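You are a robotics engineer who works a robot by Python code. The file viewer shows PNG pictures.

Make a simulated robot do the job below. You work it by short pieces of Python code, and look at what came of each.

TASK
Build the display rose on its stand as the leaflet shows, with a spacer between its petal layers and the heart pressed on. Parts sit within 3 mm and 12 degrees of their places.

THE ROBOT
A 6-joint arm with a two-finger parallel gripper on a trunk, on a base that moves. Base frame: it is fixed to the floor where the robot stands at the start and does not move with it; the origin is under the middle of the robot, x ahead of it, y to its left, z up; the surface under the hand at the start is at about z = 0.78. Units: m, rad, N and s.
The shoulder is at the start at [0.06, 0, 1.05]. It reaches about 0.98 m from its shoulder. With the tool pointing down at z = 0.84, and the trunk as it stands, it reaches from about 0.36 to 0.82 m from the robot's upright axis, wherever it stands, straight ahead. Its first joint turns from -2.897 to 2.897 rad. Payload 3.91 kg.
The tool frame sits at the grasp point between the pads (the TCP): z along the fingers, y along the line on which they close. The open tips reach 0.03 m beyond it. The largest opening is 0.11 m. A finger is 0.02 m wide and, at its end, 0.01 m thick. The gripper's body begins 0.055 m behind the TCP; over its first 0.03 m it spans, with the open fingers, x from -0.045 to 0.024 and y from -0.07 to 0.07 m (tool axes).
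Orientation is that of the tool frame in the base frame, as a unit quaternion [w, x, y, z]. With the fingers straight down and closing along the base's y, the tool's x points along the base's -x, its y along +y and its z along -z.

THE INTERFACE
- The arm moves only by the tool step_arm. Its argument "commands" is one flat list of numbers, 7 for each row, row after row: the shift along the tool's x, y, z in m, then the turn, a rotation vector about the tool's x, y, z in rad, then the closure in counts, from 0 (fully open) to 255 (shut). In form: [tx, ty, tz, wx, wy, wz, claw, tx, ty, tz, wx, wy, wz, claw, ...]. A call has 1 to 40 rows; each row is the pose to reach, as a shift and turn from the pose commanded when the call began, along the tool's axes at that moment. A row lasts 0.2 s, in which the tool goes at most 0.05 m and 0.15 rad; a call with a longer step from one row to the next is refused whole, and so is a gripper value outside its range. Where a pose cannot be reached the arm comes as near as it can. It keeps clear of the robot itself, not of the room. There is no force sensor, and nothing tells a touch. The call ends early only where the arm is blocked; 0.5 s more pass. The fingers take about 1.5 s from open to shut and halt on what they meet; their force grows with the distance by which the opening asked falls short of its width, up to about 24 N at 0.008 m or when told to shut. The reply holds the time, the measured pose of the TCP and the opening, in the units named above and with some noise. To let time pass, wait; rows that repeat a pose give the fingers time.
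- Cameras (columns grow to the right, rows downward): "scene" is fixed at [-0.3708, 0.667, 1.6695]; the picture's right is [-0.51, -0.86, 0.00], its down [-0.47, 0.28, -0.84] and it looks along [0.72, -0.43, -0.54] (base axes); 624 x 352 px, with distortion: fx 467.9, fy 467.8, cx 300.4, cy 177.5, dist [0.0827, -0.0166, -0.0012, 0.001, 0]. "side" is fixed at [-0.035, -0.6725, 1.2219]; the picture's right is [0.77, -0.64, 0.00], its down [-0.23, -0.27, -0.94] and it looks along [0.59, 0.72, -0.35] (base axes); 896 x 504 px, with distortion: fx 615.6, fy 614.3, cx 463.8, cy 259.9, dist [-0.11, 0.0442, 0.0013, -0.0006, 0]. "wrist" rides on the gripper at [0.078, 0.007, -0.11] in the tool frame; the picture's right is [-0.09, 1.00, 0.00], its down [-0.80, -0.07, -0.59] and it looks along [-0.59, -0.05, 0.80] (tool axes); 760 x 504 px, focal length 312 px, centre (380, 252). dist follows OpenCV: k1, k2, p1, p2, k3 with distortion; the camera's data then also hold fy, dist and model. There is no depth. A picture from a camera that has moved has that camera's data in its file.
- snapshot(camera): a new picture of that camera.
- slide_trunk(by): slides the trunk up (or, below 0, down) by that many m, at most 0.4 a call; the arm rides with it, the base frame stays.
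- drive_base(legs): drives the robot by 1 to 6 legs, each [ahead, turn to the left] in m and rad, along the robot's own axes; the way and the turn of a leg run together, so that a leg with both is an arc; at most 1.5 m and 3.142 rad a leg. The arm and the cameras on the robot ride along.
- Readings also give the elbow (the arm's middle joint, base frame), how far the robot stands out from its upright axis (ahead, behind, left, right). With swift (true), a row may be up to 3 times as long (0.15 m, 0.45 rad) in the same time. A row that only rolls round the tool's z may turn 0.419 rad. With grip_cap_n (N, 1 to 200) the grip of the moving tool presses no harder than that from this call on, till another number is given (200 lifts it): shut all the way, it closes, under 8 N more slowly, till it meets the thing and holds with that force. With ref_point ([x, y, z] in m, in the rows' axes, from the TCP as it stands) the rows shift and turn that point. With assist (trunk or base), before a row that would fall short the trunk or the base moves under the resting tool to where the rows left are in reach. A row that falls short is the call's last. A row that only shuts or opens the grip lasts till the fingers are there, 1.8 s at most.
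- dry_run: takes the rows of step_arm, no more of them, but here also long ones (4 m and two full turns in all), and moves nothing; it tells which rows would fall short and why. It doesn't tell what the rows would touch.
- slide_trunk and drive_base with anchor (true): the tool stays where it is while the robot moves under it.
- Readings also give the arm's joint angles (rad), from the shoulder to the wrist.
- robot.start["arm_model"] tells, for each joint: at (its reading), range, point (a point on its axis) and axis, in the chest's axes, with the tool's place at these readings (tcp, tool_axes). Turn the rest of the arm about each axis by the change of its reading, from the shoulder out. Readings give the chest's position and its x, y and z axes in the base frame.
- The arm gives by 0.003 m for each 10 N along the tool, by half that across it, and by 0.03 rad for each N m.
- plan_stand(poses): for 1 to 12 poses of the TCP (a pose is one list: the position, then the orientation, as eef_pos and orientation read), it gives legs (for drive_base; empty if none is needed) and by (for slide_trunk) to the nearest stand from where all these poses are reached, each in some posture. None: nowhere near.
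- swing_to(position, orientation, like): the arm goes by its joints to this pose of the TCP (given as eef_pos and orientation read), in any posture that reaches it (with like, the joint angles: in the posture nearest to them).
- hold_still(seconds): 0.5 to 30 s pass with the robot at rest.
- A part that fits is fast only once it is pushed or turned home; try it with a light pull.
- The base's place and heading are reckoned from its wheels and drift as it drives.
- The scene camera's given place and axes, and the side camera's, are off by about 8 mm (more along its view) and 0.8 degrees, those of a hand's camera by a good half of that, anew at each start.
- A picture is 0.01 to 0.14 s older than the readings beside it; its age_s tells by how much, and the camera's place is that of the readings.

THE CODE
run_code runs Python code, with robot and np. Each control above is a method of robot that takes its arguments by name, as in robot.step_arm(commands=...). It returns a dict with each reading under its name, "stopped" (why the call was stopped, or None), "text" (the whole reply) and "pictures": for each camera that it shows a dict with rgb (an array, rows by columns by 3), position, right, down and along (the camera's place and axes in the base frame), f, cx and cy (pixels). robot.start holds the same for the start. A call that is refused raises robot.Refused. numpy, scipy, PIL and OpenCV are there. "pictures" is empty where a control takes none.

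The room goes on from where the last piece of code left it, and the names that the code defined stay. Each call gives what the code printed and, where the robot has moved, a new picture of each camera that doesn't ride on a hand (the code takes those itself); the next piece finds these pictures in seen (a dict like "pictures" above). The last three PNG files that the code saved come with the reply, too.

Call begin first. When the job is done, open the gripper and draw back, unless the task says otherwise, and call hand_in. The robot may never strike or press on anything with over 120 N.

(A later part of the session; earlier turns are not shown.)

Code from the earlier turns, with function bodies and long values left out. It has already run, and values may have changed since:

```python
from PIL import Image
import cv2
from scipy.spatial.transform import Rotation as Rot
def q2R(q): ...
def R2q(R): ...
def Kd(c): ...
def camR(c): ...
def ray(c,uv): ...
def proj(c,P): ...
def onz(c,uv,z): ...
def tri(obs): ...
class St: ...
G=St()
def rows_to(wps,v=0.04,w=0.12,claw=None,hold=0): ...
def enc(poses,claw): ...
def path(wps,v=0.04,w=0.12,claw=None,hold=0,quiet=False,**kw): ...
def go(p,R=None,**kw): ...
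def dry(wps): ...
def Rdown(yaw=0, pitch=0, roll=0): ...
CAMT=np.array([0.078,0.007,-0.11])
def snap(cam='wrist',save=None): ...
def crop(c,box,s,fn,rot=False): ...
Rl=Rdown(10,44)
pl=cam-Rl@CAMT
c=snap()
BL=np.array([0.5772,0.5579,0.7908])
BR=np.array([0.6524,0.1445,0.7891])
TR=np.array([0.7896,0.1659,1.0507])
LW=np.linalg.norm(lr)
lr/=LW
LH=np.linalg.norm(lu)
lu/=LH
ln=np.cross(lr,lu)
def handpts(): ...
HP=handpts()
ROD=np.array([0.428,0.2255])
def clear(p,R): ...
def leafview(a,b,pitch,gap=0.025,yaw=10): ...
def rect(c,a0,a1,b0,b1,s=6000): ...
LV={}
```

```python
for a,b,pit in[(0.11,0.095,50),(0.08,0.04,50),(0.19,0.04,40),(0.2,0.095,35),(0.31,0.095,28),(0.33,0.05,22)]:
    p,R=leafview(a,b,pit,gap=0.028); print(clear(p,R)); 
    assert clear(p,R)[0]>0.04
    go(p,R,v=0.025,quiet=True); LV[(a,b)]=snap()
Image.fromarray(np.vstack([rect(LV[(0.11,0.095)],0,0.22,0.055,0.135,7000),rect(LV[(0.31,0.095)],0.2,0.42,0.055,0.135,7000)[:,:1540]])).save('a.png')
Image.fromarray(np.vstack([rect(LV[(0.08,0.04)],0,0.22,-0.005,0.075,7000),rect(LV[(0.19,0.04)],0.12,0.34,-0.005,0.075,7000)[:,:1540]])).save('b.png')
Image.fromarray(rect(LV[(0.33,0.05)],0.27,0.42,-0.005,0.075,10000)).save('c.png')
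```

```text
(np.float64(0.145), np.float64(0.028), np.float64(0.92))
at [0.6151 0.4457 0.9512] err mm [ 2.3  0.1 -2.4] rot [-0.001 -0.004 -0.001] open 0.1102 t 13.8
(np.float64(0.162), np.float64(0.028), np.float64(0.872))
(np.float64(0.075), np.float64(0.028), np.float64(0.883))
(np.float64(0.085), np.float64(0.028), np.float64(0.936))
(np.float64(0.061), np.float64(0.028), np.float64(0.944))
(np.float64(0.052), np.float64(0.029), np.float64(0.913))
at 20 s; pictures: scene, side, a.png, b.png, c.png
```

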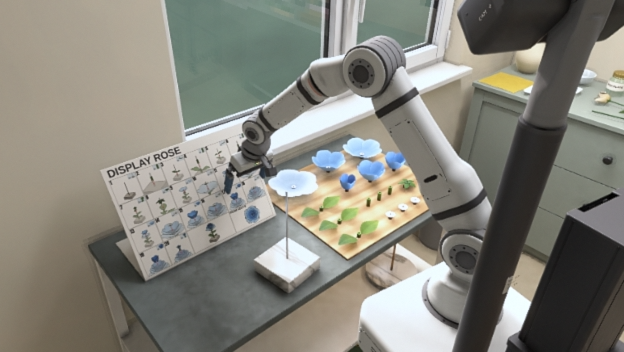

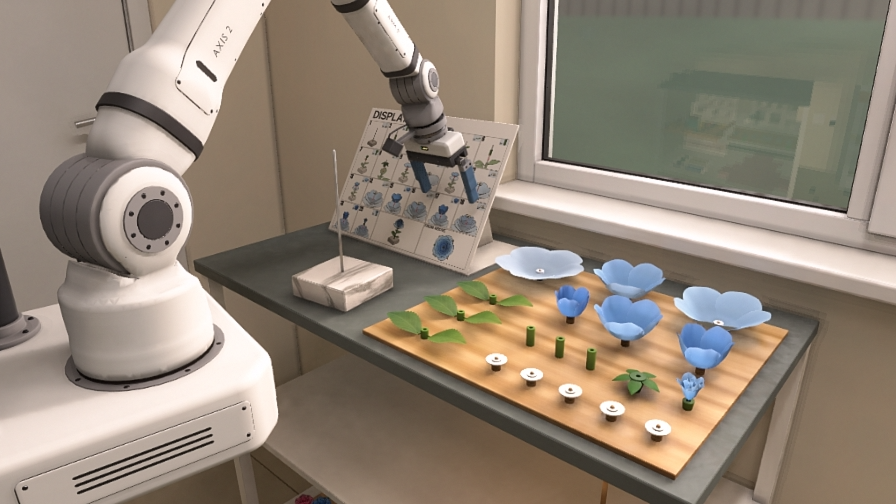

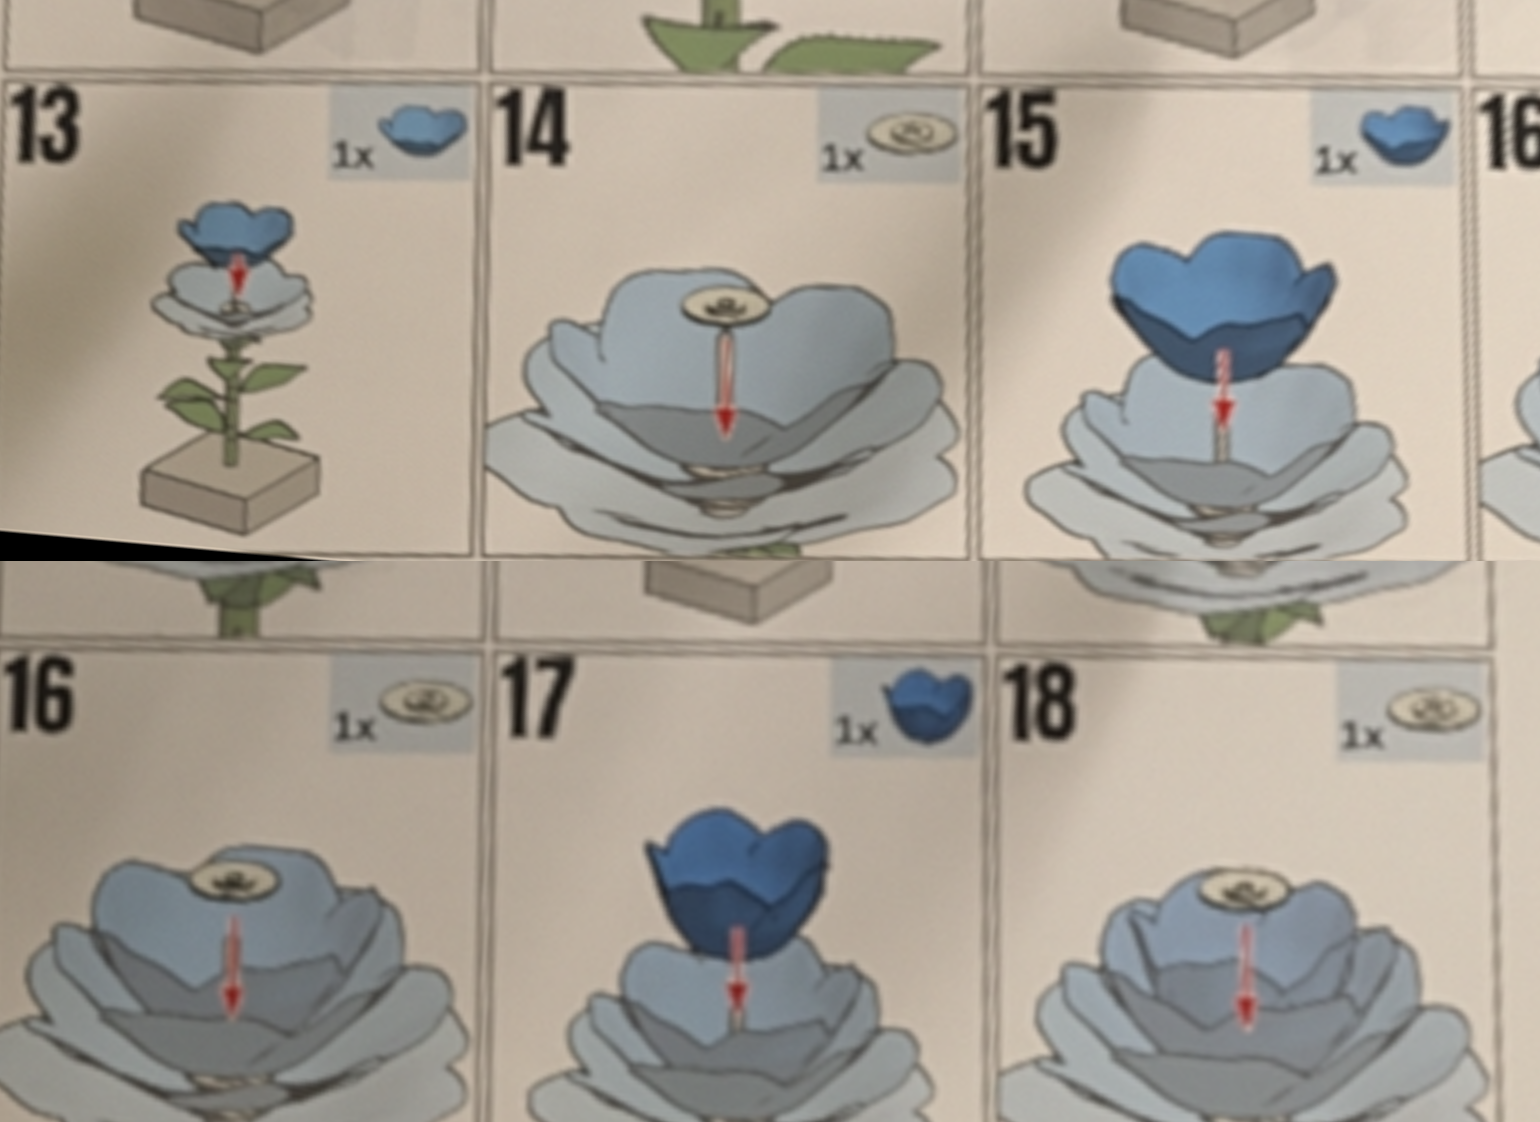

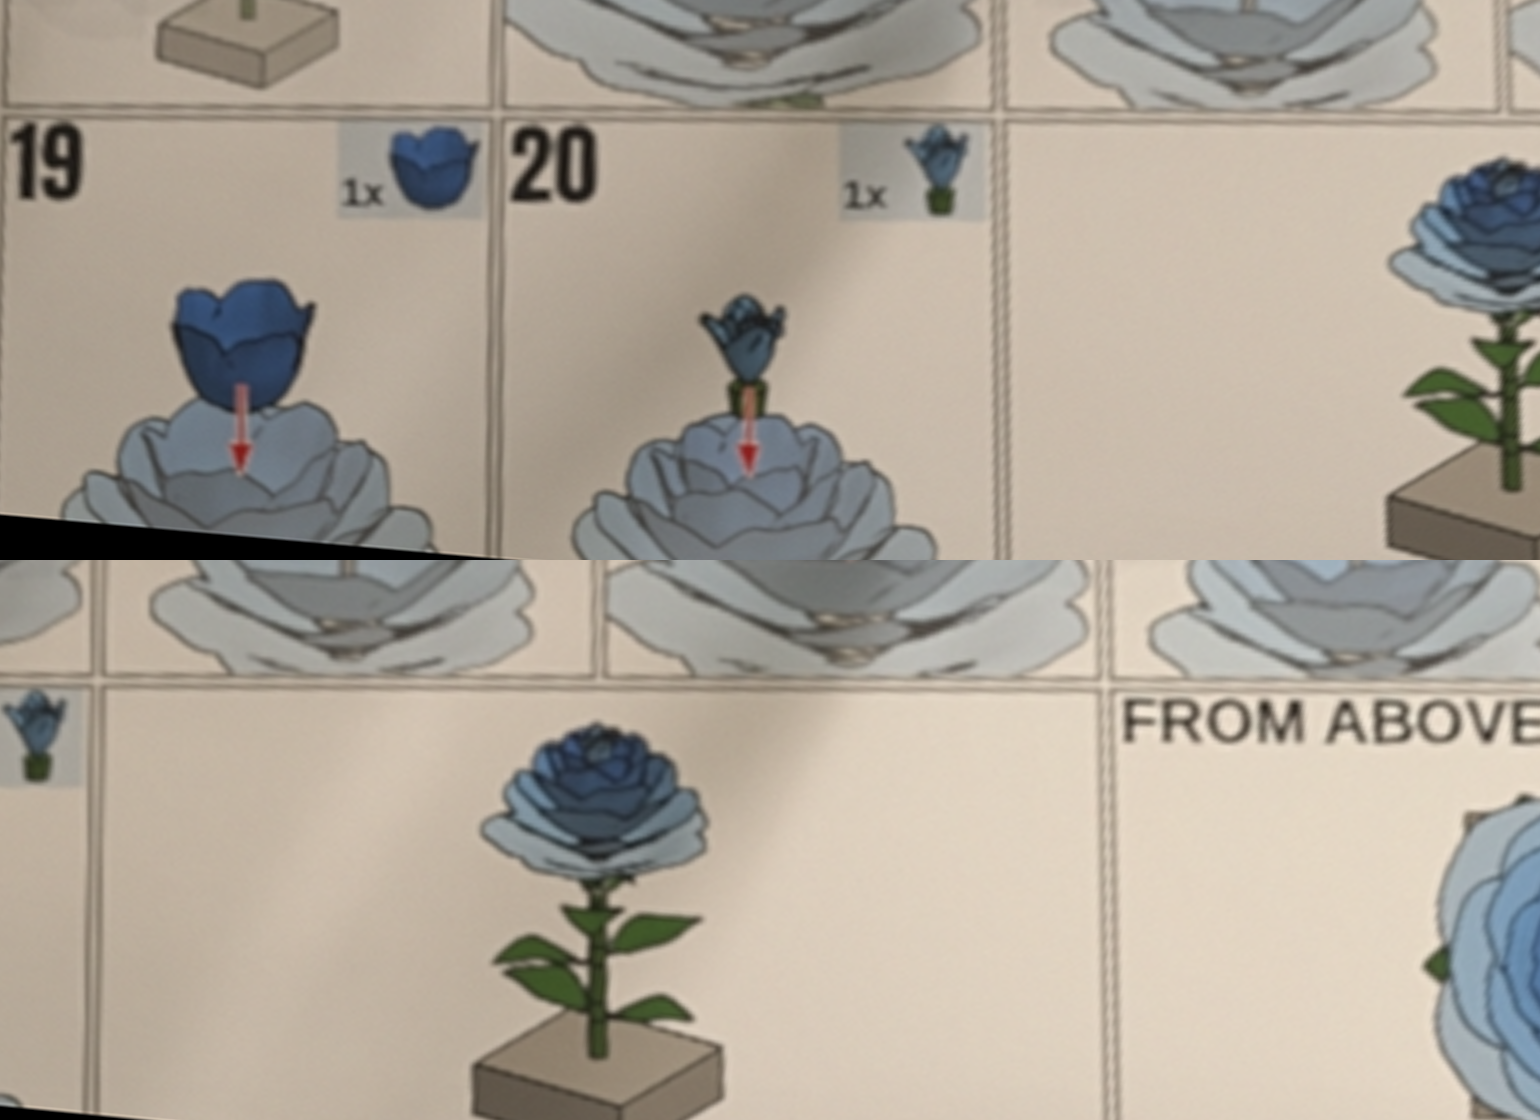

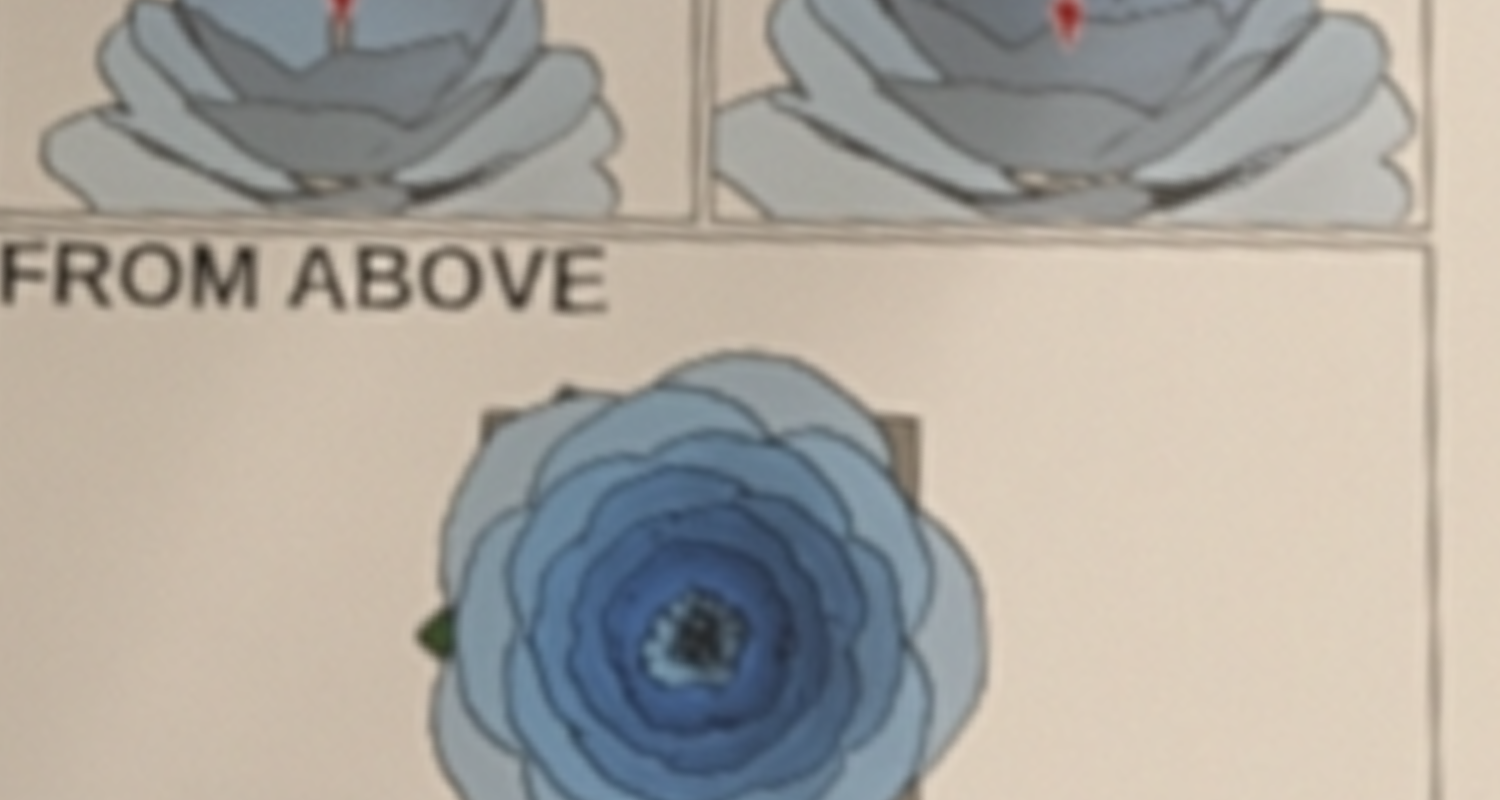

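```python
for a,b,pit,yaw in[(0.335,0.03,22,10),(0.345,0.04,20,10),(0.325,0.035,21,10)]:
    p,R=leafview(a,b,pit,gap=0.022,yaw=yaw); print(clear(p,R)); 
    assert clear(p,R)[0]>0.04
    go(p,R,v=0.02,quiet=True); LV[(a,b)]=snap()
Image.fromarray(rect(LV[(0.335,0.03)],0.295,0.385,-0.025,0.055,14000)).save('c.png')
```

```text
(np.float64(0.046), np.float64(0.022), np.float64(0.888))
at [0.6489 0.2232 0.92  ] err mm [ 3.2  0.4 -0.1] rot [-0.003 -0.     0.   ] open 0.1102 t 20.3
(np.float64(0.058), np.float64(0.023), np.float64(0.901))
(np.float64(0.051), np.float64(0.022), np.float64(0.895))
at 22 s; pictures: scene, side, c.png
```

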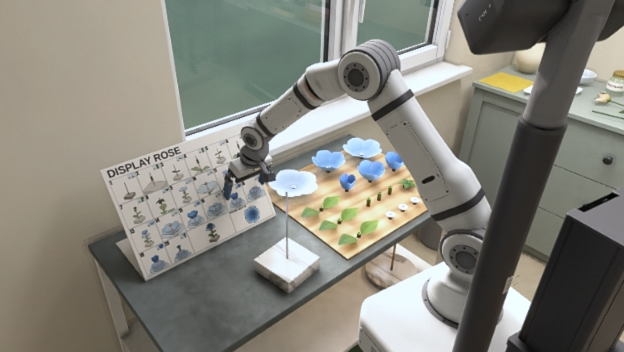

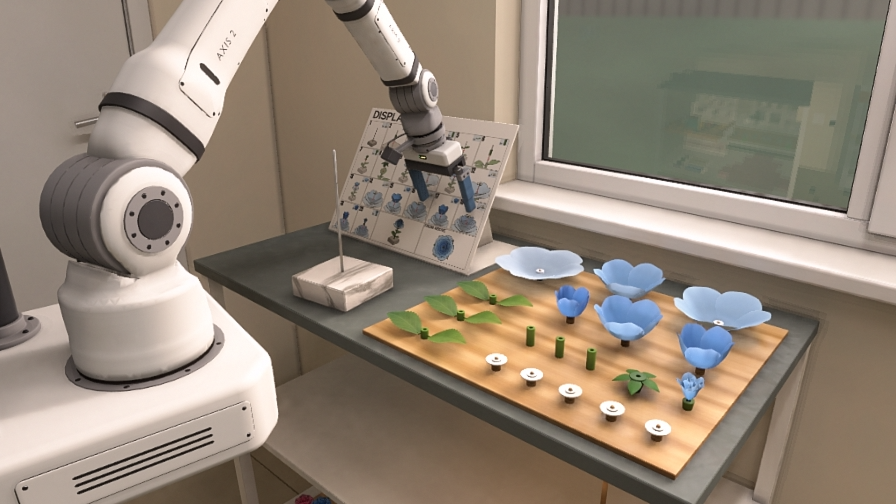

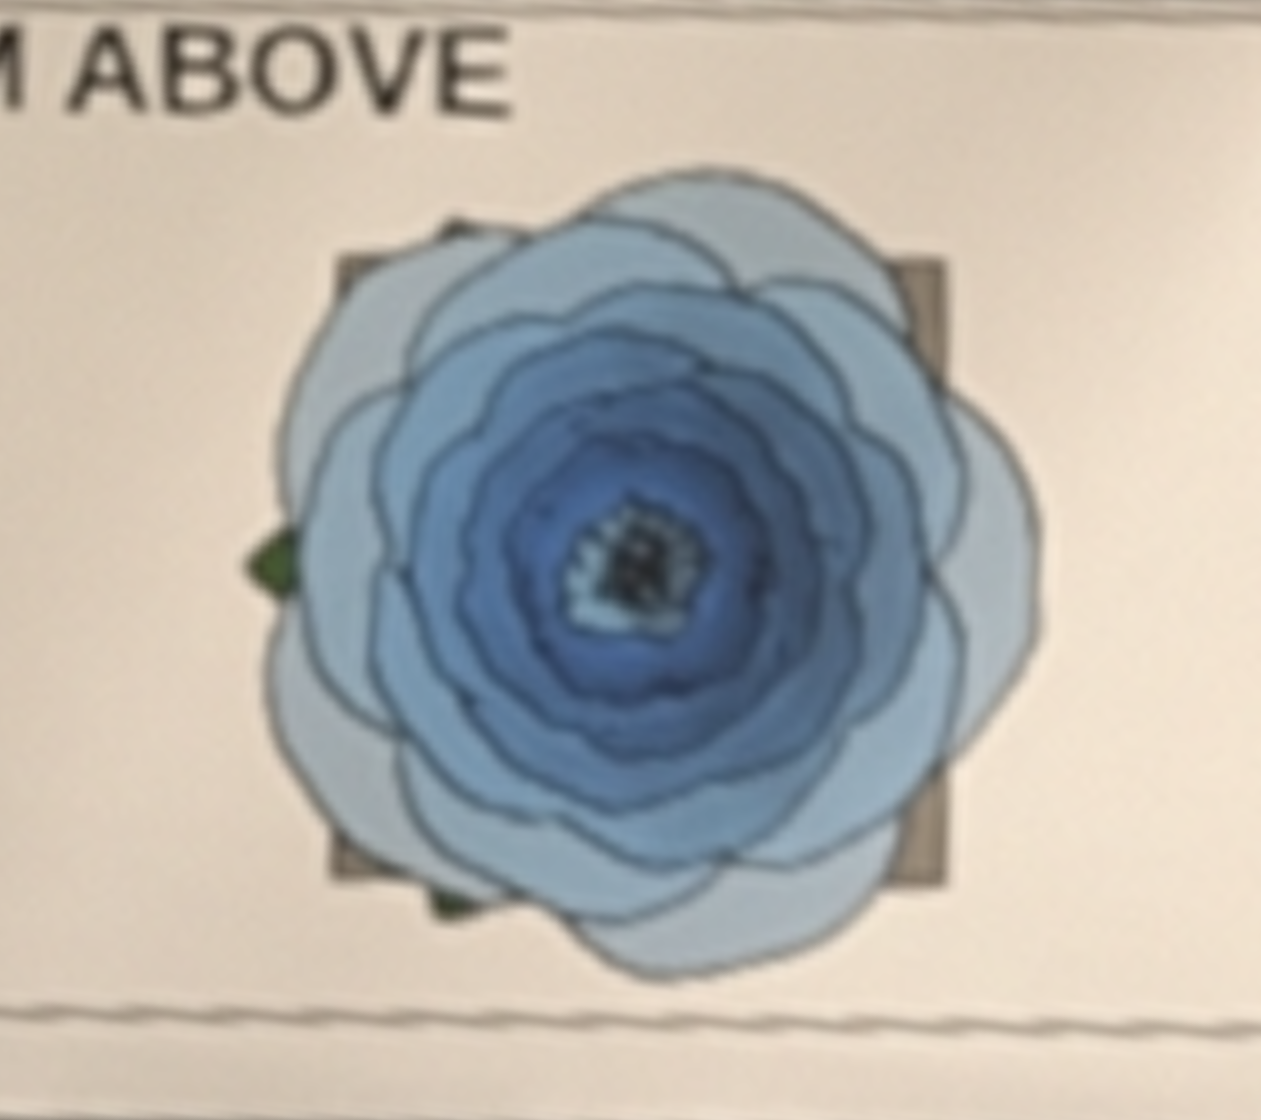

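```python
path([(G.p+[0,0,0.1],None),([0.63,0.1,1.08],Rdown(0,0))],v=0.03)
r=robot.hold_still(seconds=0.5); print(r['eef_pos'],r['orientation'],r['joint angles'],r['chest position'])
SV=[]
go([0.63,-0.13,1.05],Rdown(10,-18),hold=3); c=snap(); SV.append(c); crop(c,(0,0,760,320),2,'a.png',rot=True)
print(G.last['joint angles'],G.last['chest position'])
go([0.75,-0.12,1.02],Rdown(10,-12),hold=3); c=snap(); SV.append(c); crop(c,(0,0,760,320),2,'b.png',rot=True)
print(G.last['joint angles'],G.last['chest position'])
go([0.5,-0.16,0.95],Rdown(10,-18),hold=3); c=snap(); SV.append(c); crop(c,(0,0,760,320),2,'c.png',rot=True)
print(G.last['joint angles'],G.last['chest position'])
```

```text
at [0.63 0.1  1.08] err mm [ 0.1  1.1 -0.5] rot [-0.002 -0.    -0.002] open 0.1102 t 24.1
[0.6298, 0.1012, 1.0792] [-0.001, 0.001, 1.0, -0.001] [-0.175, 0.485, 0.0, 1.463, -0.002, 1.192, 0.176] [0.0009, -0.0004, 1.0496]
at [ 0.63 -0.13  1.05] err mm [ 1.4  2.3 -0.7] rot [ 0.003 -0.001 -0.003] open 0.1102 t 26.5
[0.183, 0.686, 0.0, 1.23, -0.105, 1.517, -0.335] [0.0009, -0.0003, 1.0496]
at [ 0.75 -0.12  1.02] err mm [ 1.3  0.  -0.5] rot [-0.     0.002 -0.003] open 0.1102 t 28.2
[0.152, 1.08, 0.0, 0.552, -0.068, 1.712, -0.326] [0.0008, -0.0004, 1.0496]
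at [ 0.5  -0.16  0.95] err mm [-1.6  1.6 -0.6] rot [-0.003 -0.002 -0.002] open 0.1102 t 30.2
[0.283, 0.52, 0.0, 1.829, -0.157, 1.08, -0.361] [0.0008, -0.0004, 1.0496]
at 30 s; pictures: scene, side, a.png, b.png, c.png
```

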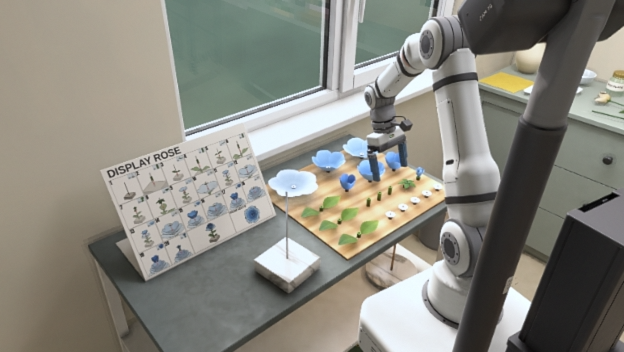

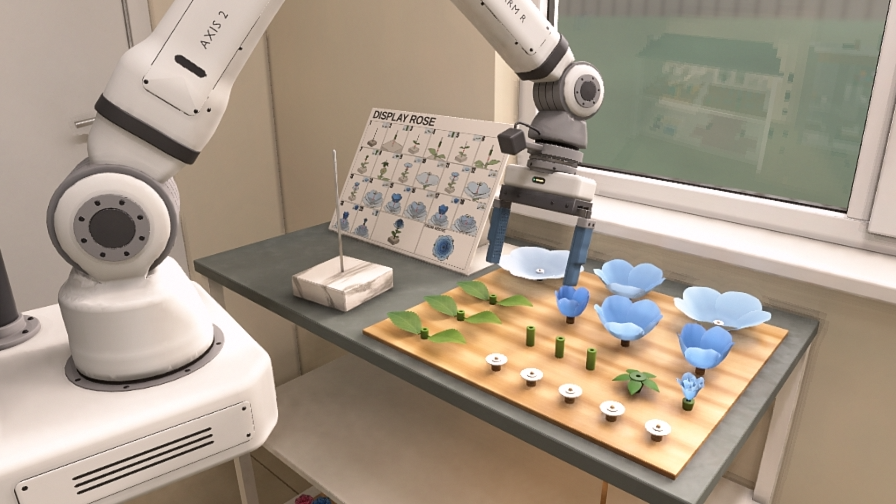

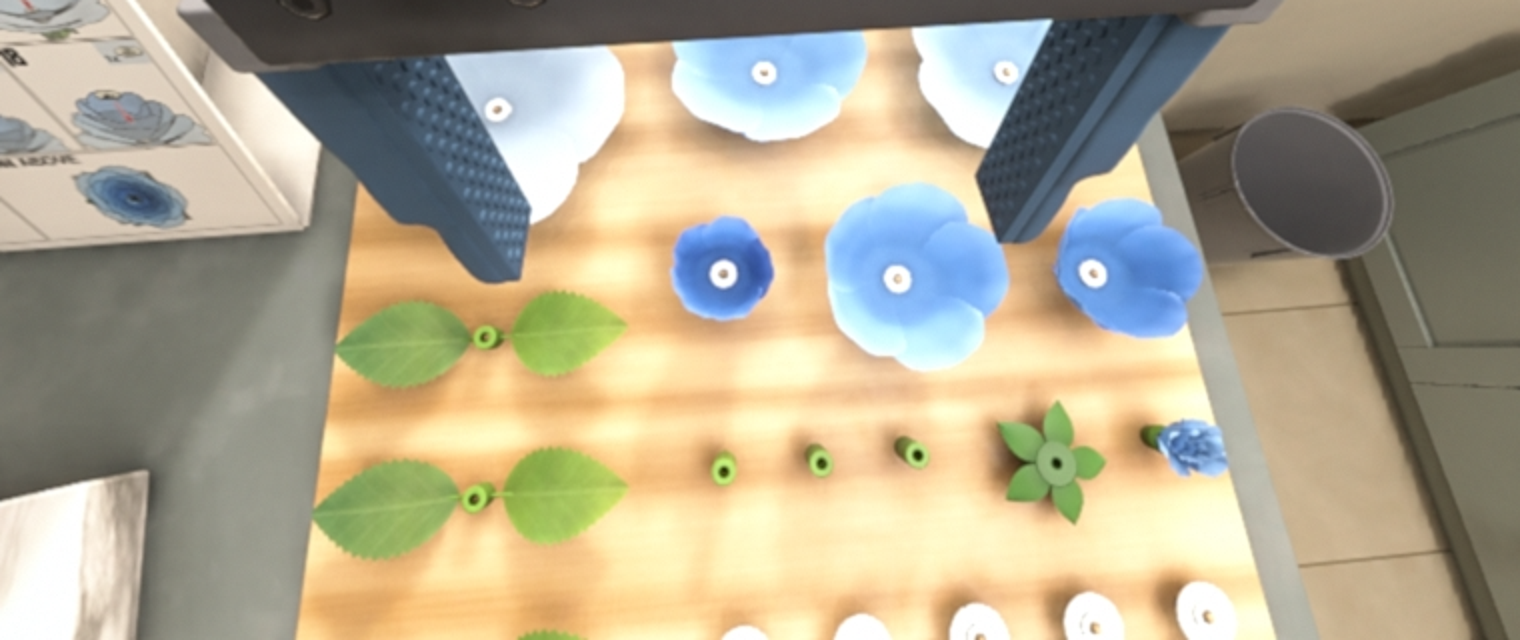

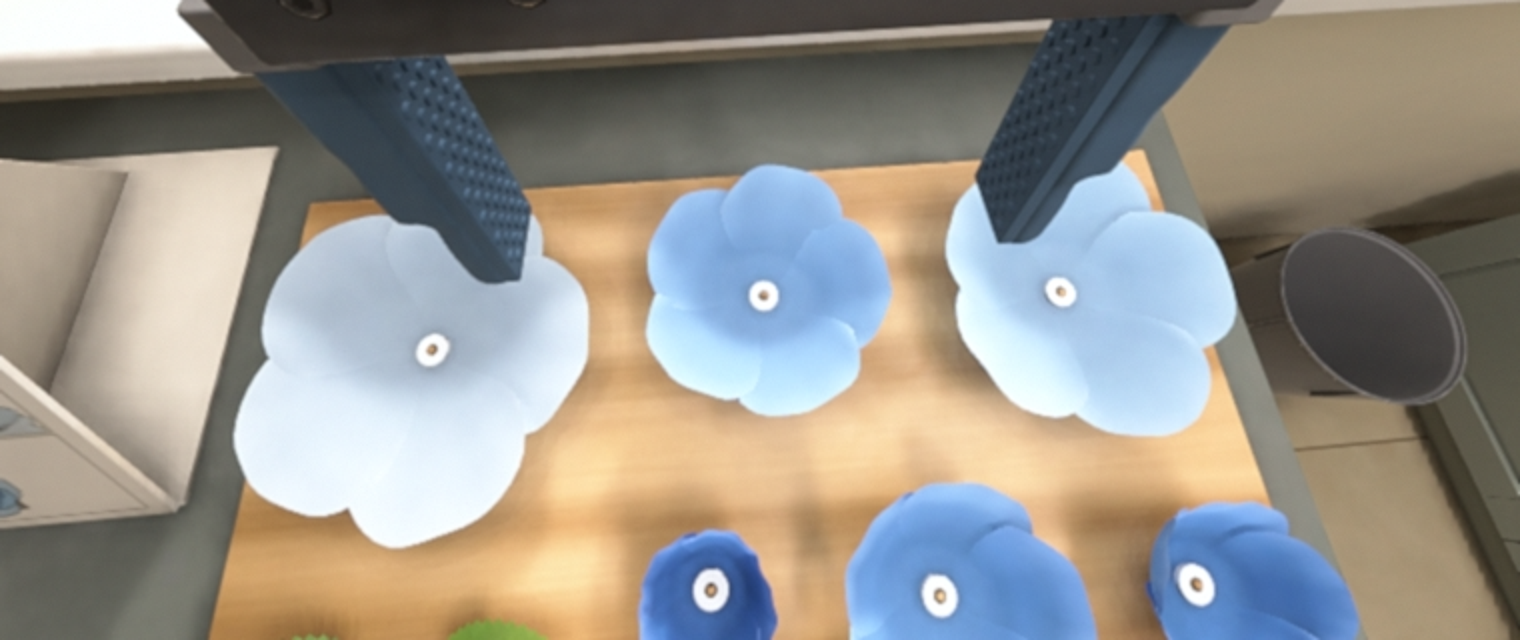

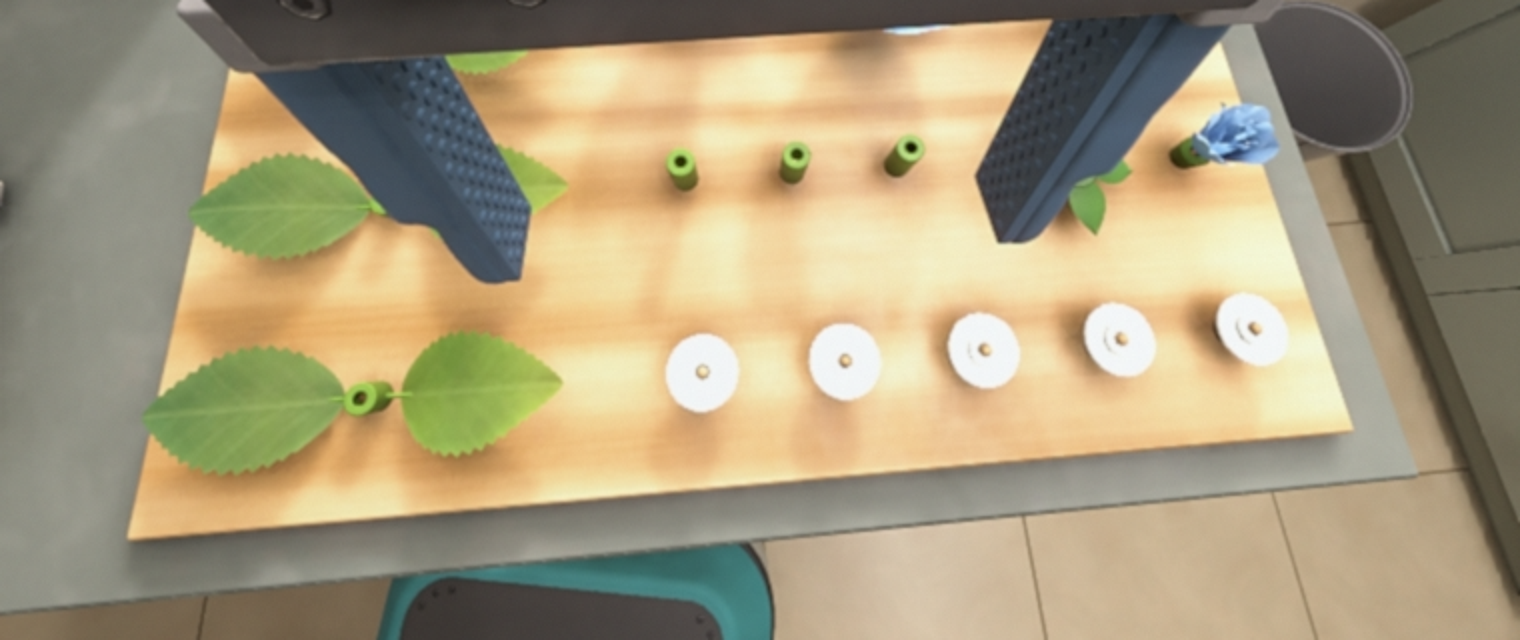

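```python
def U(X,Y): return (760-X/2,320-Y/2)
a,b,c=SV
PT={}
for n,obs in dict(
 s1=[(a,U(724,471)),(c,U(680,161))],s2=[(a,U(820,463)),(c,U(796,153))],s3=[(a,U(917,455)),(c,U(912,146))],
 w3=[(a,U(980,636)),(c,U(985,349))],w4=[(a,U(1095,627)),(c,U(1121,338))],w5=[(a,U(1208,617)),(c,U(1255,328))],
 P1=[(a,U(497,109)),(b,U(432,349))],P3=[(a,U(764,72)),(b,U(763,295))],P2=[(a,U(1006,72)),(b,U(1060,291))],
 P6=[(a,U(723,273)),(b,U(710,589))],P4=[(a,U(897,278)),(b,U(939,595))],P5=[(a,U(1093,272)),(b,U(1196,584))]).items():
    PT[n],e=tri(obs); print(n,PT[n],e)
PT['w1']=onz(c,U(702,371),PT['w3'][2]);PT['w2']=onz(c,U(846,360),PT['w3'][2])
PT['l1']=onz(c,U(359,399),0.805);PT['l2']=onz(a,U(474,498),0.805);PT['l3']=onz(a,U(485,337),0.805);PT['cal']=onz(a,U(1057,463),0.815)
print(PT)
def settle(p=None,R=None,tol=0.0003,n=4,quiet=True):
    pass
def lookpose(T,D,R,ang=0.33):
    vd=R@np.array([-np.sin(ang),0,np.cos(ang)])
    return np.array(T)-vd*D-R@CAMT
CAL=[]
for T,D,yaw,pit,rol in [((0.47,-0.22,0.8),0.25,10,0,0),((0.47,-0.22,0.8),0.25,55,-15,0),((0.5,-0.2,0.8),0.28,95,-15,0),((0.5,-0.2,0.8),0.28,-35,-15,0),((0.5,-0.2,0.8),0.28,-80,-15,0),
      ((0.6,-0.2,0.8),0.33,-80,5,0),((0.6,-0.2,0.8),0.33,-30,5,0),((0.62,-0.15,0.8),0.36,10,10,0),((0.6,-0.15,0.8),0.33,50,0,0),((0.6,-0.15,0.8),0.33,10,-10,20),((0.6,-0.15,0.8),0.33,10,-10,-20),((0.5,-0.15,0.8),0.3,10,-30,0)]:
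    R=Rdown(yaw,pit,rol); p=lookpose(T,D,R); print(p,clear(p,R))
    assert clear(p,R)[0]>0.08 and clear(p,R)[2]>0.89
    go(p,R,hold=2,quiet=True); CAL.append(snap())
Image.fromarray(np.vstack([np.hstack([CAL[i*3+j]['rgb'][:310] for j in range(3)]) for i in range(4)])).save('a.png')
```

```text
s1 [ 0.5291 -0.1249  0.8251] [0.0006 0.0006]
s2 [ 0.537  -0.1732  0.8264] [0.0008 0.0008]
s3 [ 0.5448 -0.2223  0.8268] [0.0008 0.0008]
w3 [ 0.4655 -0.2572  0.8127] [0.0002 0.0002]
w4 [ 0.4746 -0.3128  0.815 ] [0.0001 0.0001]
w5 [ 0.4835 -0.3692  0.8154] [0.0002 0.0002]
P1 [0.7163 0.0393 0.8074] [0.0006 0.0006]
P3 [ 0.7577 -0.1257  0.8093] [0.0005 0.0005]
P2 [ 0.774  -0.2834  0.8087] [0.0005 0.0005]
P6 [ 0.6283 -0.1132  0.8094] [0.0006 0.0006]
P4 [ 0.6347 -0.214   0.8105] [0.0005 0.0005]
P5 [ 0.6485 -0.3283  0.812 ] [0.0004 0.0004]
{'s1': array([ 0.5291, -0.1249,  0.8251]), 's2': array([ 0.537 , -0.1732,  0.8264]), 's3': array([ 0.5448, -0.2223,  0.8268]), 'w3': array([ 0.4655, -0.2572,  0.8127]), 'w4': array([ 0.4746, -0.3128,  0.815 ]), 'w5': array([ 0.4835, -0.3692,  0.8154]), 'P1': array([0.7163, 0.0393, 0.8074]), 'P3': array([ 0.7577, -0.1257,  0.8093]), 'P2': array([ 0.774 , -0.2834,  0.8087]), 'P6': array([ 0.6283, -0.1132,  0.8094]), 'P4': array([ 0.6347, -0.214 ,  0.8105]), 'P5': array([ 0.6485, -0.3283,  0.812 ]), 'w1': array([ 0.4472, -0.1437,  0.8127]), 'w2': array([ 0.4563, -0.2009,  0.8127]), 'l1': array([ 0.4248, -0.0088,  0.805 ]), 'l2': array([0.5019, 0.0046, 0.805 ]), 'l3': array([0.5813, 0.0172, 0.805 ]), 'cal': array([ 0.5458, -0.2988,  0.815 ])}
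[ 0.4683 -0.2274  0.9265] (np.float64(0.383), np.float64(0.261), np.float64(0.897))
[ 0.4928 -0.1996  0.923 ] (np.float64(0.326), np.float64(0.196), np.float64(0.891))
[ 0.5046 -0.1717  0.9529] (np.float64(0.314), np.float64(0.184), np.float64(0.921))
[ 0.5187 -0.2217  0.9529] (np.float64(0.37), np.float64(0.191), np.float64(0.921))
[ 0.4979 -0.2286  0.9529] (np.float64(0.37), np.float64(0.198), np.float64(0.921))
[ 0.585  -0.1555  0.9989] (np.float64(0.286), np.float64(0.133), np.float64(0.968))
at [ 0.585  -0.1555  0.9989] err mm [ 2.8  0.8 -1.3] rot [0.002 0.002 0.001] open 0.1102 t 42.7
[ 0.5563 -0.1828  0.9989] (np.float64(0.319), np.float64(0.175), np.float64(0.968))
[ 0.5443 -0.1705  1.0204] (np.float64(0.341), np.float64(0.226), np.float64(0.989))
[ 0.5868 -0.1767  1.0022] (np.float64(0.35), np.float64(0.151), np.float64(0.972))
[ 0.6172 -0.2239  0.9898] (np.float64(0.416), np.float64(0.15), np.float64(0.938))
[ 0.594  -0.0875  0.9945] (np.float64(0.253), np.float64(0.149), np.float64(0.943))
[ 0.5704 -0.1447  0.9601] (np.float64(0.328), np.float64(0.132), np.float64(0.929))
at 54 s; pictures: scene, side
```

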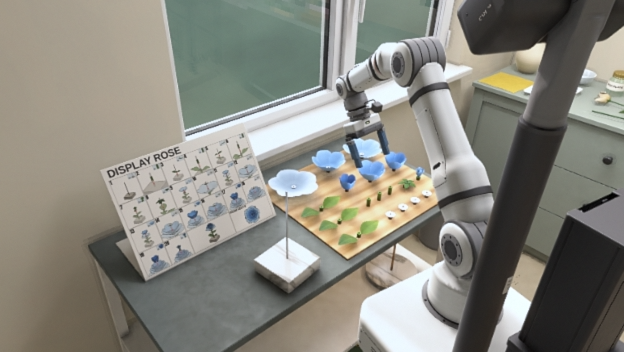

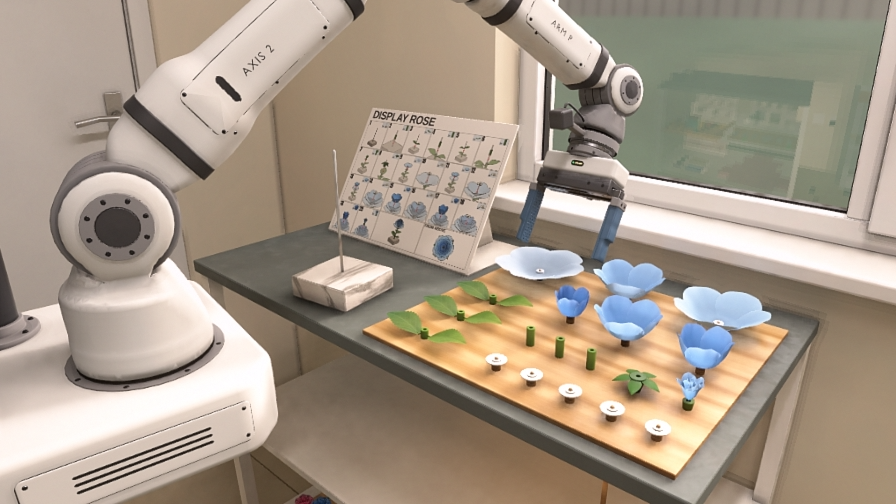

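```python
from scipy import ndimage as ndi
def patch(c,uv,h=14,s=4):
    M=np.array([[1/s,0,uv[0]-0.5-h+0.5/s],[0,1/s,uv[1]-0.5-h+0.5/s]])
    return cv2.warpAffine(c['rgb'],M,(2*h*s,2*h*s),flags=cv2.INTER_CUBIC|cv2.WARP_INVERSE_MAP)
FM=np.zeros((504,760),np.uint8)
cv2.fillPoly(FM,[np.array([(150,312),(200,235),(243,193),(268,195),(277,232),(240,305),(530,290),(490,215),(496,174),(524,174),(548,203),(572,208),(636,282),(760,282),(760,504),(0,504),(0,312)])],1)
def detect(c,P,kind):
    uv=proj(c,P)
    if not(8<uv[0]<752 and 6<uv[1]<320): return None
    if FM[max(0,int(uv[1])-5):int(uv[1])+6,int(uv[0])-5:int(uv[0])+6].any(): return None
    sc_=c['f']/((P-c['position'])@c['along'])/1000 # px per mm
    im=c['rgb'].astype(float)
    g=im[...,2] if kind in 'wP' else im[...,1]
    s=2.0*sc_
    L=ndi.gaussian_laplace(g,s*0.9)*s*s
    h=int(3.5*sc_)+2; x0,y0=int(uv[0]),int(uv[1])
    if y0-h<1: return None
    W=L[y0-h:y0+h+1,x0-h:x0+h+1]; j,i=np.unravel_index(W.argmax(),W.shape)
    if i in(0,2*h) or j in(0,2*h): return None
    dx=0.5*(W[j,i-1]-W[j,i+1])/(W[j,i-1]-2*W[j,i]+W[j,i+1]); dy=0.5*(W[j-1,i]-W[j+1,i])/(W[j-1,i]-2*W[j,i]+W[j+1,i])
    return np.array([x0-h+i+dx+0.5,y0-h+j+dy+0.5]),W.max()
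VIEWS=SV+CAL
OBS=[];mos=[]
for k,c in enumerate(VIEWS):
    row=[]
    for n,P in PT.items():
        d=detect(c,P,n[0])
        if d is None: row.append(np.zeros((80,80,3),np.uint8)); continue
        OBS.append((k,n,d[0],d[1])); im=patch(c,d[0],10,4).copy(); cv2.circle(im,(40,40),1,(255,0,0),-1); row.append(im)
    mos.append(np.hstack(row))
Image.fromarray(np.vstack(mos)).save('a.png'); print(len(OBS))
```

```text
109
at 54 s; pictures: a.png
```

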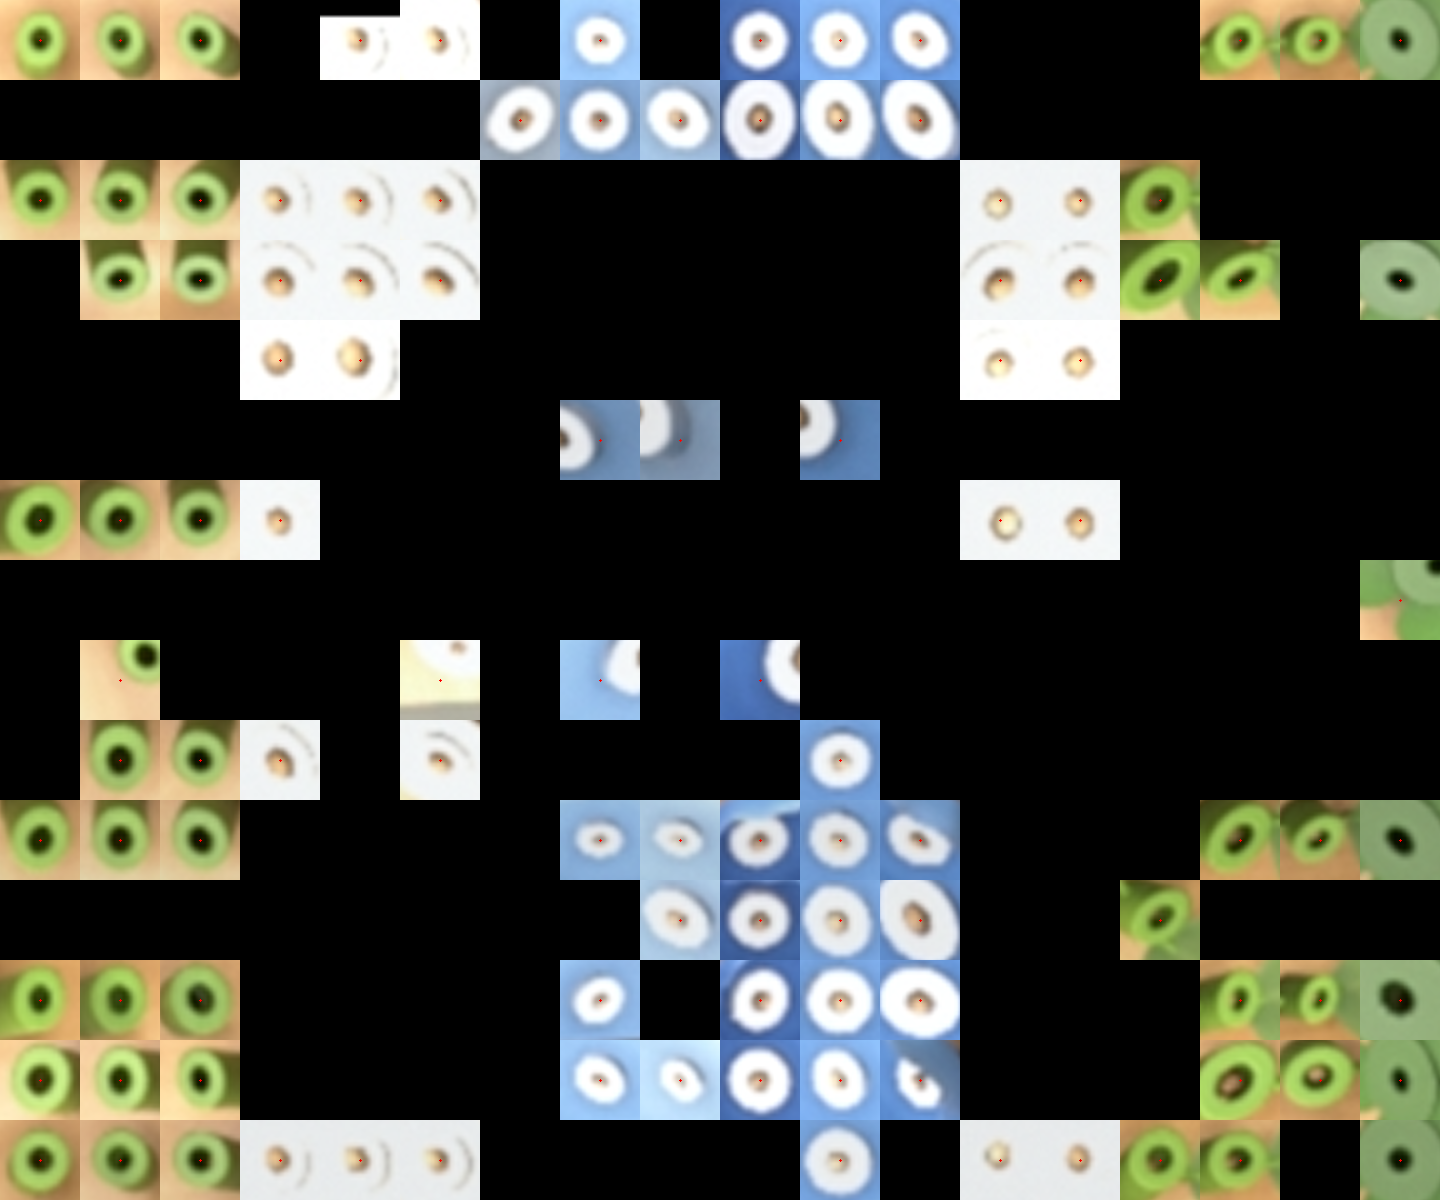

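```python
from scipy.optimize import least_squares
def corr(c,x):
    R=camR(c); d=dict(c)
    R2=R@Rot.from_rotvec(x[3:6]).as_matrix()
    d['position']=c['position']+R@x[:3]; d['right'],d['down'],d['along']=R2.T
    if len(x)>6: d['f']=c['f']*(1+x[6])
    return d
def pj(c,P):
    X=(np.asarray(P)-c['position'])@camR(c)
    return np.stack([X[...,0]/X[...,2]*c['f']+c['cx'],X[...,1]/X[...,2]*c['f']+c['cy']],-1)
names=list(PT)
def BA(OBS,x0,nx=6):
    def res(x):
        cs=[corr(c,x[:nx]) for c in VIEWS]; P=x[nx:].reshape(-1,3)
        return np.concatenate([pj(cs[k],P[names.index(n)])-uv for k,n,uv,_ in OBS])
    s=least_squares(res,np.r_[x0,np.zeros(nx-len(x0)),np.concatenate([PT[n] for n in names])],loss='soft_l1',f_scale=0.5,x_scale=0.001)
    return s
bad={5,7,8}
s=BA([o for o in OBS if o[0] not in bad],np.zeros(6)); HE=s.x[:6]; print(HE,np.sqrt(np.mean(s.fun**2)))
for it in range(2):
    for i,n in enumerate(names): PT[n]=s.x[6:].reshape(-1,3)[i]
    OBS=[]
    for k,c in enumerate(VIEWS):
        cc=corr(c,HE)
        for n,P in PT.items():
            d=detect(cc,P,n[0])
            if d is not None: OBS.append((k,n,d[0],d[1]))
    s=BA(OBS,HE); HE=s.x[:6]; print(len(OBS),HE,np.sqrt(np.mean(s.fun**2)))
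r=s.fun.reshape(-1,2); ks=np.array([o[0] for o in OBS])
for k in range(len(VIEWS)): print(k,(ks==k).sum(),r[ks==k].mean(0).round(2),r[ks==k].std(0).round(2))
for i,n in enumerate(names): PT[n]=s.x[6:].reshape(-1,3)[i]; print(n,PT[n])
s7=BA(OBS,HE,7); print(s7.x[:7],np.sqrt(np.mean(s7.fun**2)))
```

```text
[ 0.0022 -0.0014  0.005  -0.015  -0.0058 -0.004 ] 0.6637300122598191
151 [ 0.0014 -0.0005  0.0056 -0.0129 -0.0031 -0.003 ] 0.6709564350478538
150 [ 0.0014 -0.0005  0.0056 -0.0129 -0.0031 -0.003 ] 0.6728093541635415
0 12 [-0.27  1.2 ] [0.36 0.35]
1 5 [0.74 0.03] [0.39 0.29]
2 9 [0.36 0.82] [0.26 0.33]
3 10 [ 0.83 -0.7 ] [0.29 0.44]
4 8 [-0.05  0.04] [0.43 0.26]
5 9 [ 0.04 -0.76] [0.24 0.17]
6 9 [0.29 0.2 ] [0.28 0.15]
7 11 [-0.16  0.49] [0.57 0.38]
8 11 [-0.36 -0.05] [0.36 0.51]
9 11 [-0.29 -0.73] [0.31 0.38]
10 11 [ 0.53 -0.01] [0.32 0.47]
11 11 [-0.61  0.32] [0.55 0.46]
12 10 [ 0.47 -0.85] [0.49 0.46]
13 11 [-0.1   0.42] [0.32 0.62]
14 12 [-0.75 -0.42] [0.45 0.57]
s1 [ 0.5354 -0.1241  0.8156]
s2 [ 0.5435 -0.1735  0.8164]
s3 [ 0.5516 -0.223   0.8164]
w3 [ 0.4708 -0.2571  0.804 ]
w4 [ 0.48   -0.3142  0.8049]
w5 [ 0.4895 -0.372   0.8056]
P1 [-9.4621 -0.0956 -9.3095]
P3 [ 0.7632 -0.1251  0.8076]
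P2 [ 0.7793 -0.2811  0.8071]
P6 [ 0.6348 -0.1129  0.8054]
P4 [ 0.6411 -0.2131  0.8057]
P5 [ 0.6549 -0.3281  0.8069]
w1 [ 0.4511 -0.1426  0.8023]
w2 [ 0.4612 -0.2     0.8032]
l1 [ 0.4309 -0.0096  0.8016]
l2 [0.5096 0.0034 0.8021]
l3 [0.5885 0.0168 0.8002]
cal [ 0.5535 -0.2978  0.8105]
[ 0.0015 -0.0004  0.0046 -0.0126 -0.0035 -0.003   0.0038] 0.6715223906457887
at 54 s; pictures: none, as the robot has not moved
```

```python
AM=robot.start['arm_model']; AT=np.array(AM['at']); APt=np.array(AM['point']); AAx=np.array(AM['axis']); JI=[0,1,3,4,5,6]
CH=np.array([0.0008,-0.0004,1.0496])
def fk(q,ch=CH):
    R=np.eye(3);t=np.zeros(3);pts=[];axs=[]
    for j in JI:
        a=AAx[j]/np.linalg.norm(AAx[j]); pts.append(R@APt[j]+t+ch); axs.append(R@a)
        Rj=Rot.from_rotvec(a*(q[j]-AT[j])).as_matrix(); t=t+R@(APt[j]-Rj@APt[j]); R=R@Rj
    return R@np.array(AM['tcp'])+t+ch, R@np.array(AM['tool_axes']).T, np.array(pts),np.array(axs)
for c in VIEWS:
    L=c['last']; p,R,_,_=fk(L['joint angles']); Rm=q2R(L['orientation'])
    print(((np.array(L['eef_pos'])-p)*1000).round(1),Rot.from_matrix(Rm@R.T).as_rotvec().round(4),(Rm.T@(c['position']-L['eef_pos'])).round(4),np.array(L['joint angles'])[JI], L['robot x, y, heading'])
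```

```text
[-0.8  0.4 -1.2] [ 0.0007  0.0036 -0.0009] [ 0.0794  0.0068 -0.11  ] [ 0.183  0.686  1.23  -0.105  1.517 -0.335] [0.0031, 0.0015, -0.003]
[-0.3  0.3 -0.3] [ 0.0004 -0.0022 -0.0001] [ 0.0779  0.0055 -0.11  ] [ 0.152  1.08   0.552 -0.068  1.712 -0.326] [0.0031, 0.0015, -0.003]
[-1.  -0.9 -0.9] [-0.0005 -0.0008  0.0003] [ 0.0779  0.007  -0.1107] [ 0.283  0.52   1.829 -0.157  1.08  -0.361] [0.0031, 0.0015, -0.003]
[-0.9  0.3  0.4] [-0.0006  0.002  -0.0011] [ 0.0763  0.006  -0.1097] [ 0.503  0.442  2.021 -0.003  0.675 -0.674] [0.0031, 0.0015, -0.003]
[-1.1 -0.1  0.4] [-0.0013  0.0026  0.0014] [ 0.0779  0.006  -0.109 ] [ 0.323  0.501  1.953 -0.358  0.796 -1.021] [0.0031, 0.0015, -0.003]
[-0.9  1.4 -0.5] [-0.0003  0.0025  0.0009] [ 0.0785  0.0064 -0.1093] [ 0.262  0.387  2.04  -0.407  0.663 -1.604] [0.0031, 0.0015, -0.003]
[-0.6  0.3 -0.2] [ 0.0011 -0.0005 -0.0013] [ 0.0776  0.007  -0.1096] [0.463 0.595 1.676 0.04  1.131 0.127] [0.0031, 0.0015, -0.003]
[-0.5  0.2  0.2] [ 0.      0.0006 -0.0012] [ 0.0778  0.0076 -0.1087] [0.559 0.529 1.794 0.225 1.012 0.698] [0.0031, 0.0015, -0.003]
[0.2 1.5 0.2] [ 0.0039  0.0001 -0.0005] [ 0.0775  0.0073 -0.1095] [ 0.257  0.483  1.71  -0.103  0.916  1.199] [0.0031, 0.0015, -0.003]
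[-1.1  0.4 -0.2] [-0.0016 -0.0016 -0.0012] [ 0.0767  0.0078 -0.1106] [ 0.347  0.419  1.815 -0.021  0.82   0.188] [0.0031, 0.0015, -0.003]
[-0.2  1.1 -0.4] [0.0018 0.0009 0.0007] [ 0.0782  0.0062 -0.1092] [ 0.374  0.332  1.888  0.129  0.775 -0.634] [0.0031, 0.0015, -0.003]
[-1.  -0.  -0.8] [ 0.0009  0.0021 -0.0032] [ 0.0781  0.0066 -0.1098] [ 0.321  0.508  1.651 -0.002  0.979 -1.194] [0.0031, 0.0015, -0.003]
[0.2 0.6 0.6] [-0.0004 -0.0011 -0.0024] [ 0.0776  0.0059 -0.1094] [ 0.443  0.81   1.189  0.183  1.489 -0.637] [0.0031, 0.0015, -0.003]
[0.3 0.5 0.1] [-0.0003  0.      0.    ] [ 0.0785  0.006  -0.1085] [ 0.023  0.531  1.682 -0.433  1.065  0.007] [0.0031, 0.0015, -0.003]
[-1.1 -0.2  0.8] [-0.0016 -0.0004 -0.002 ] [ 0.0768  0.0065 -0.109 ] [ 0.202  0.747  1.431 -0.185  1.459 -0.305] [0.0031, 0.0015, -0.003]
at 54 s; pictures: none, as the robot has not moved
```

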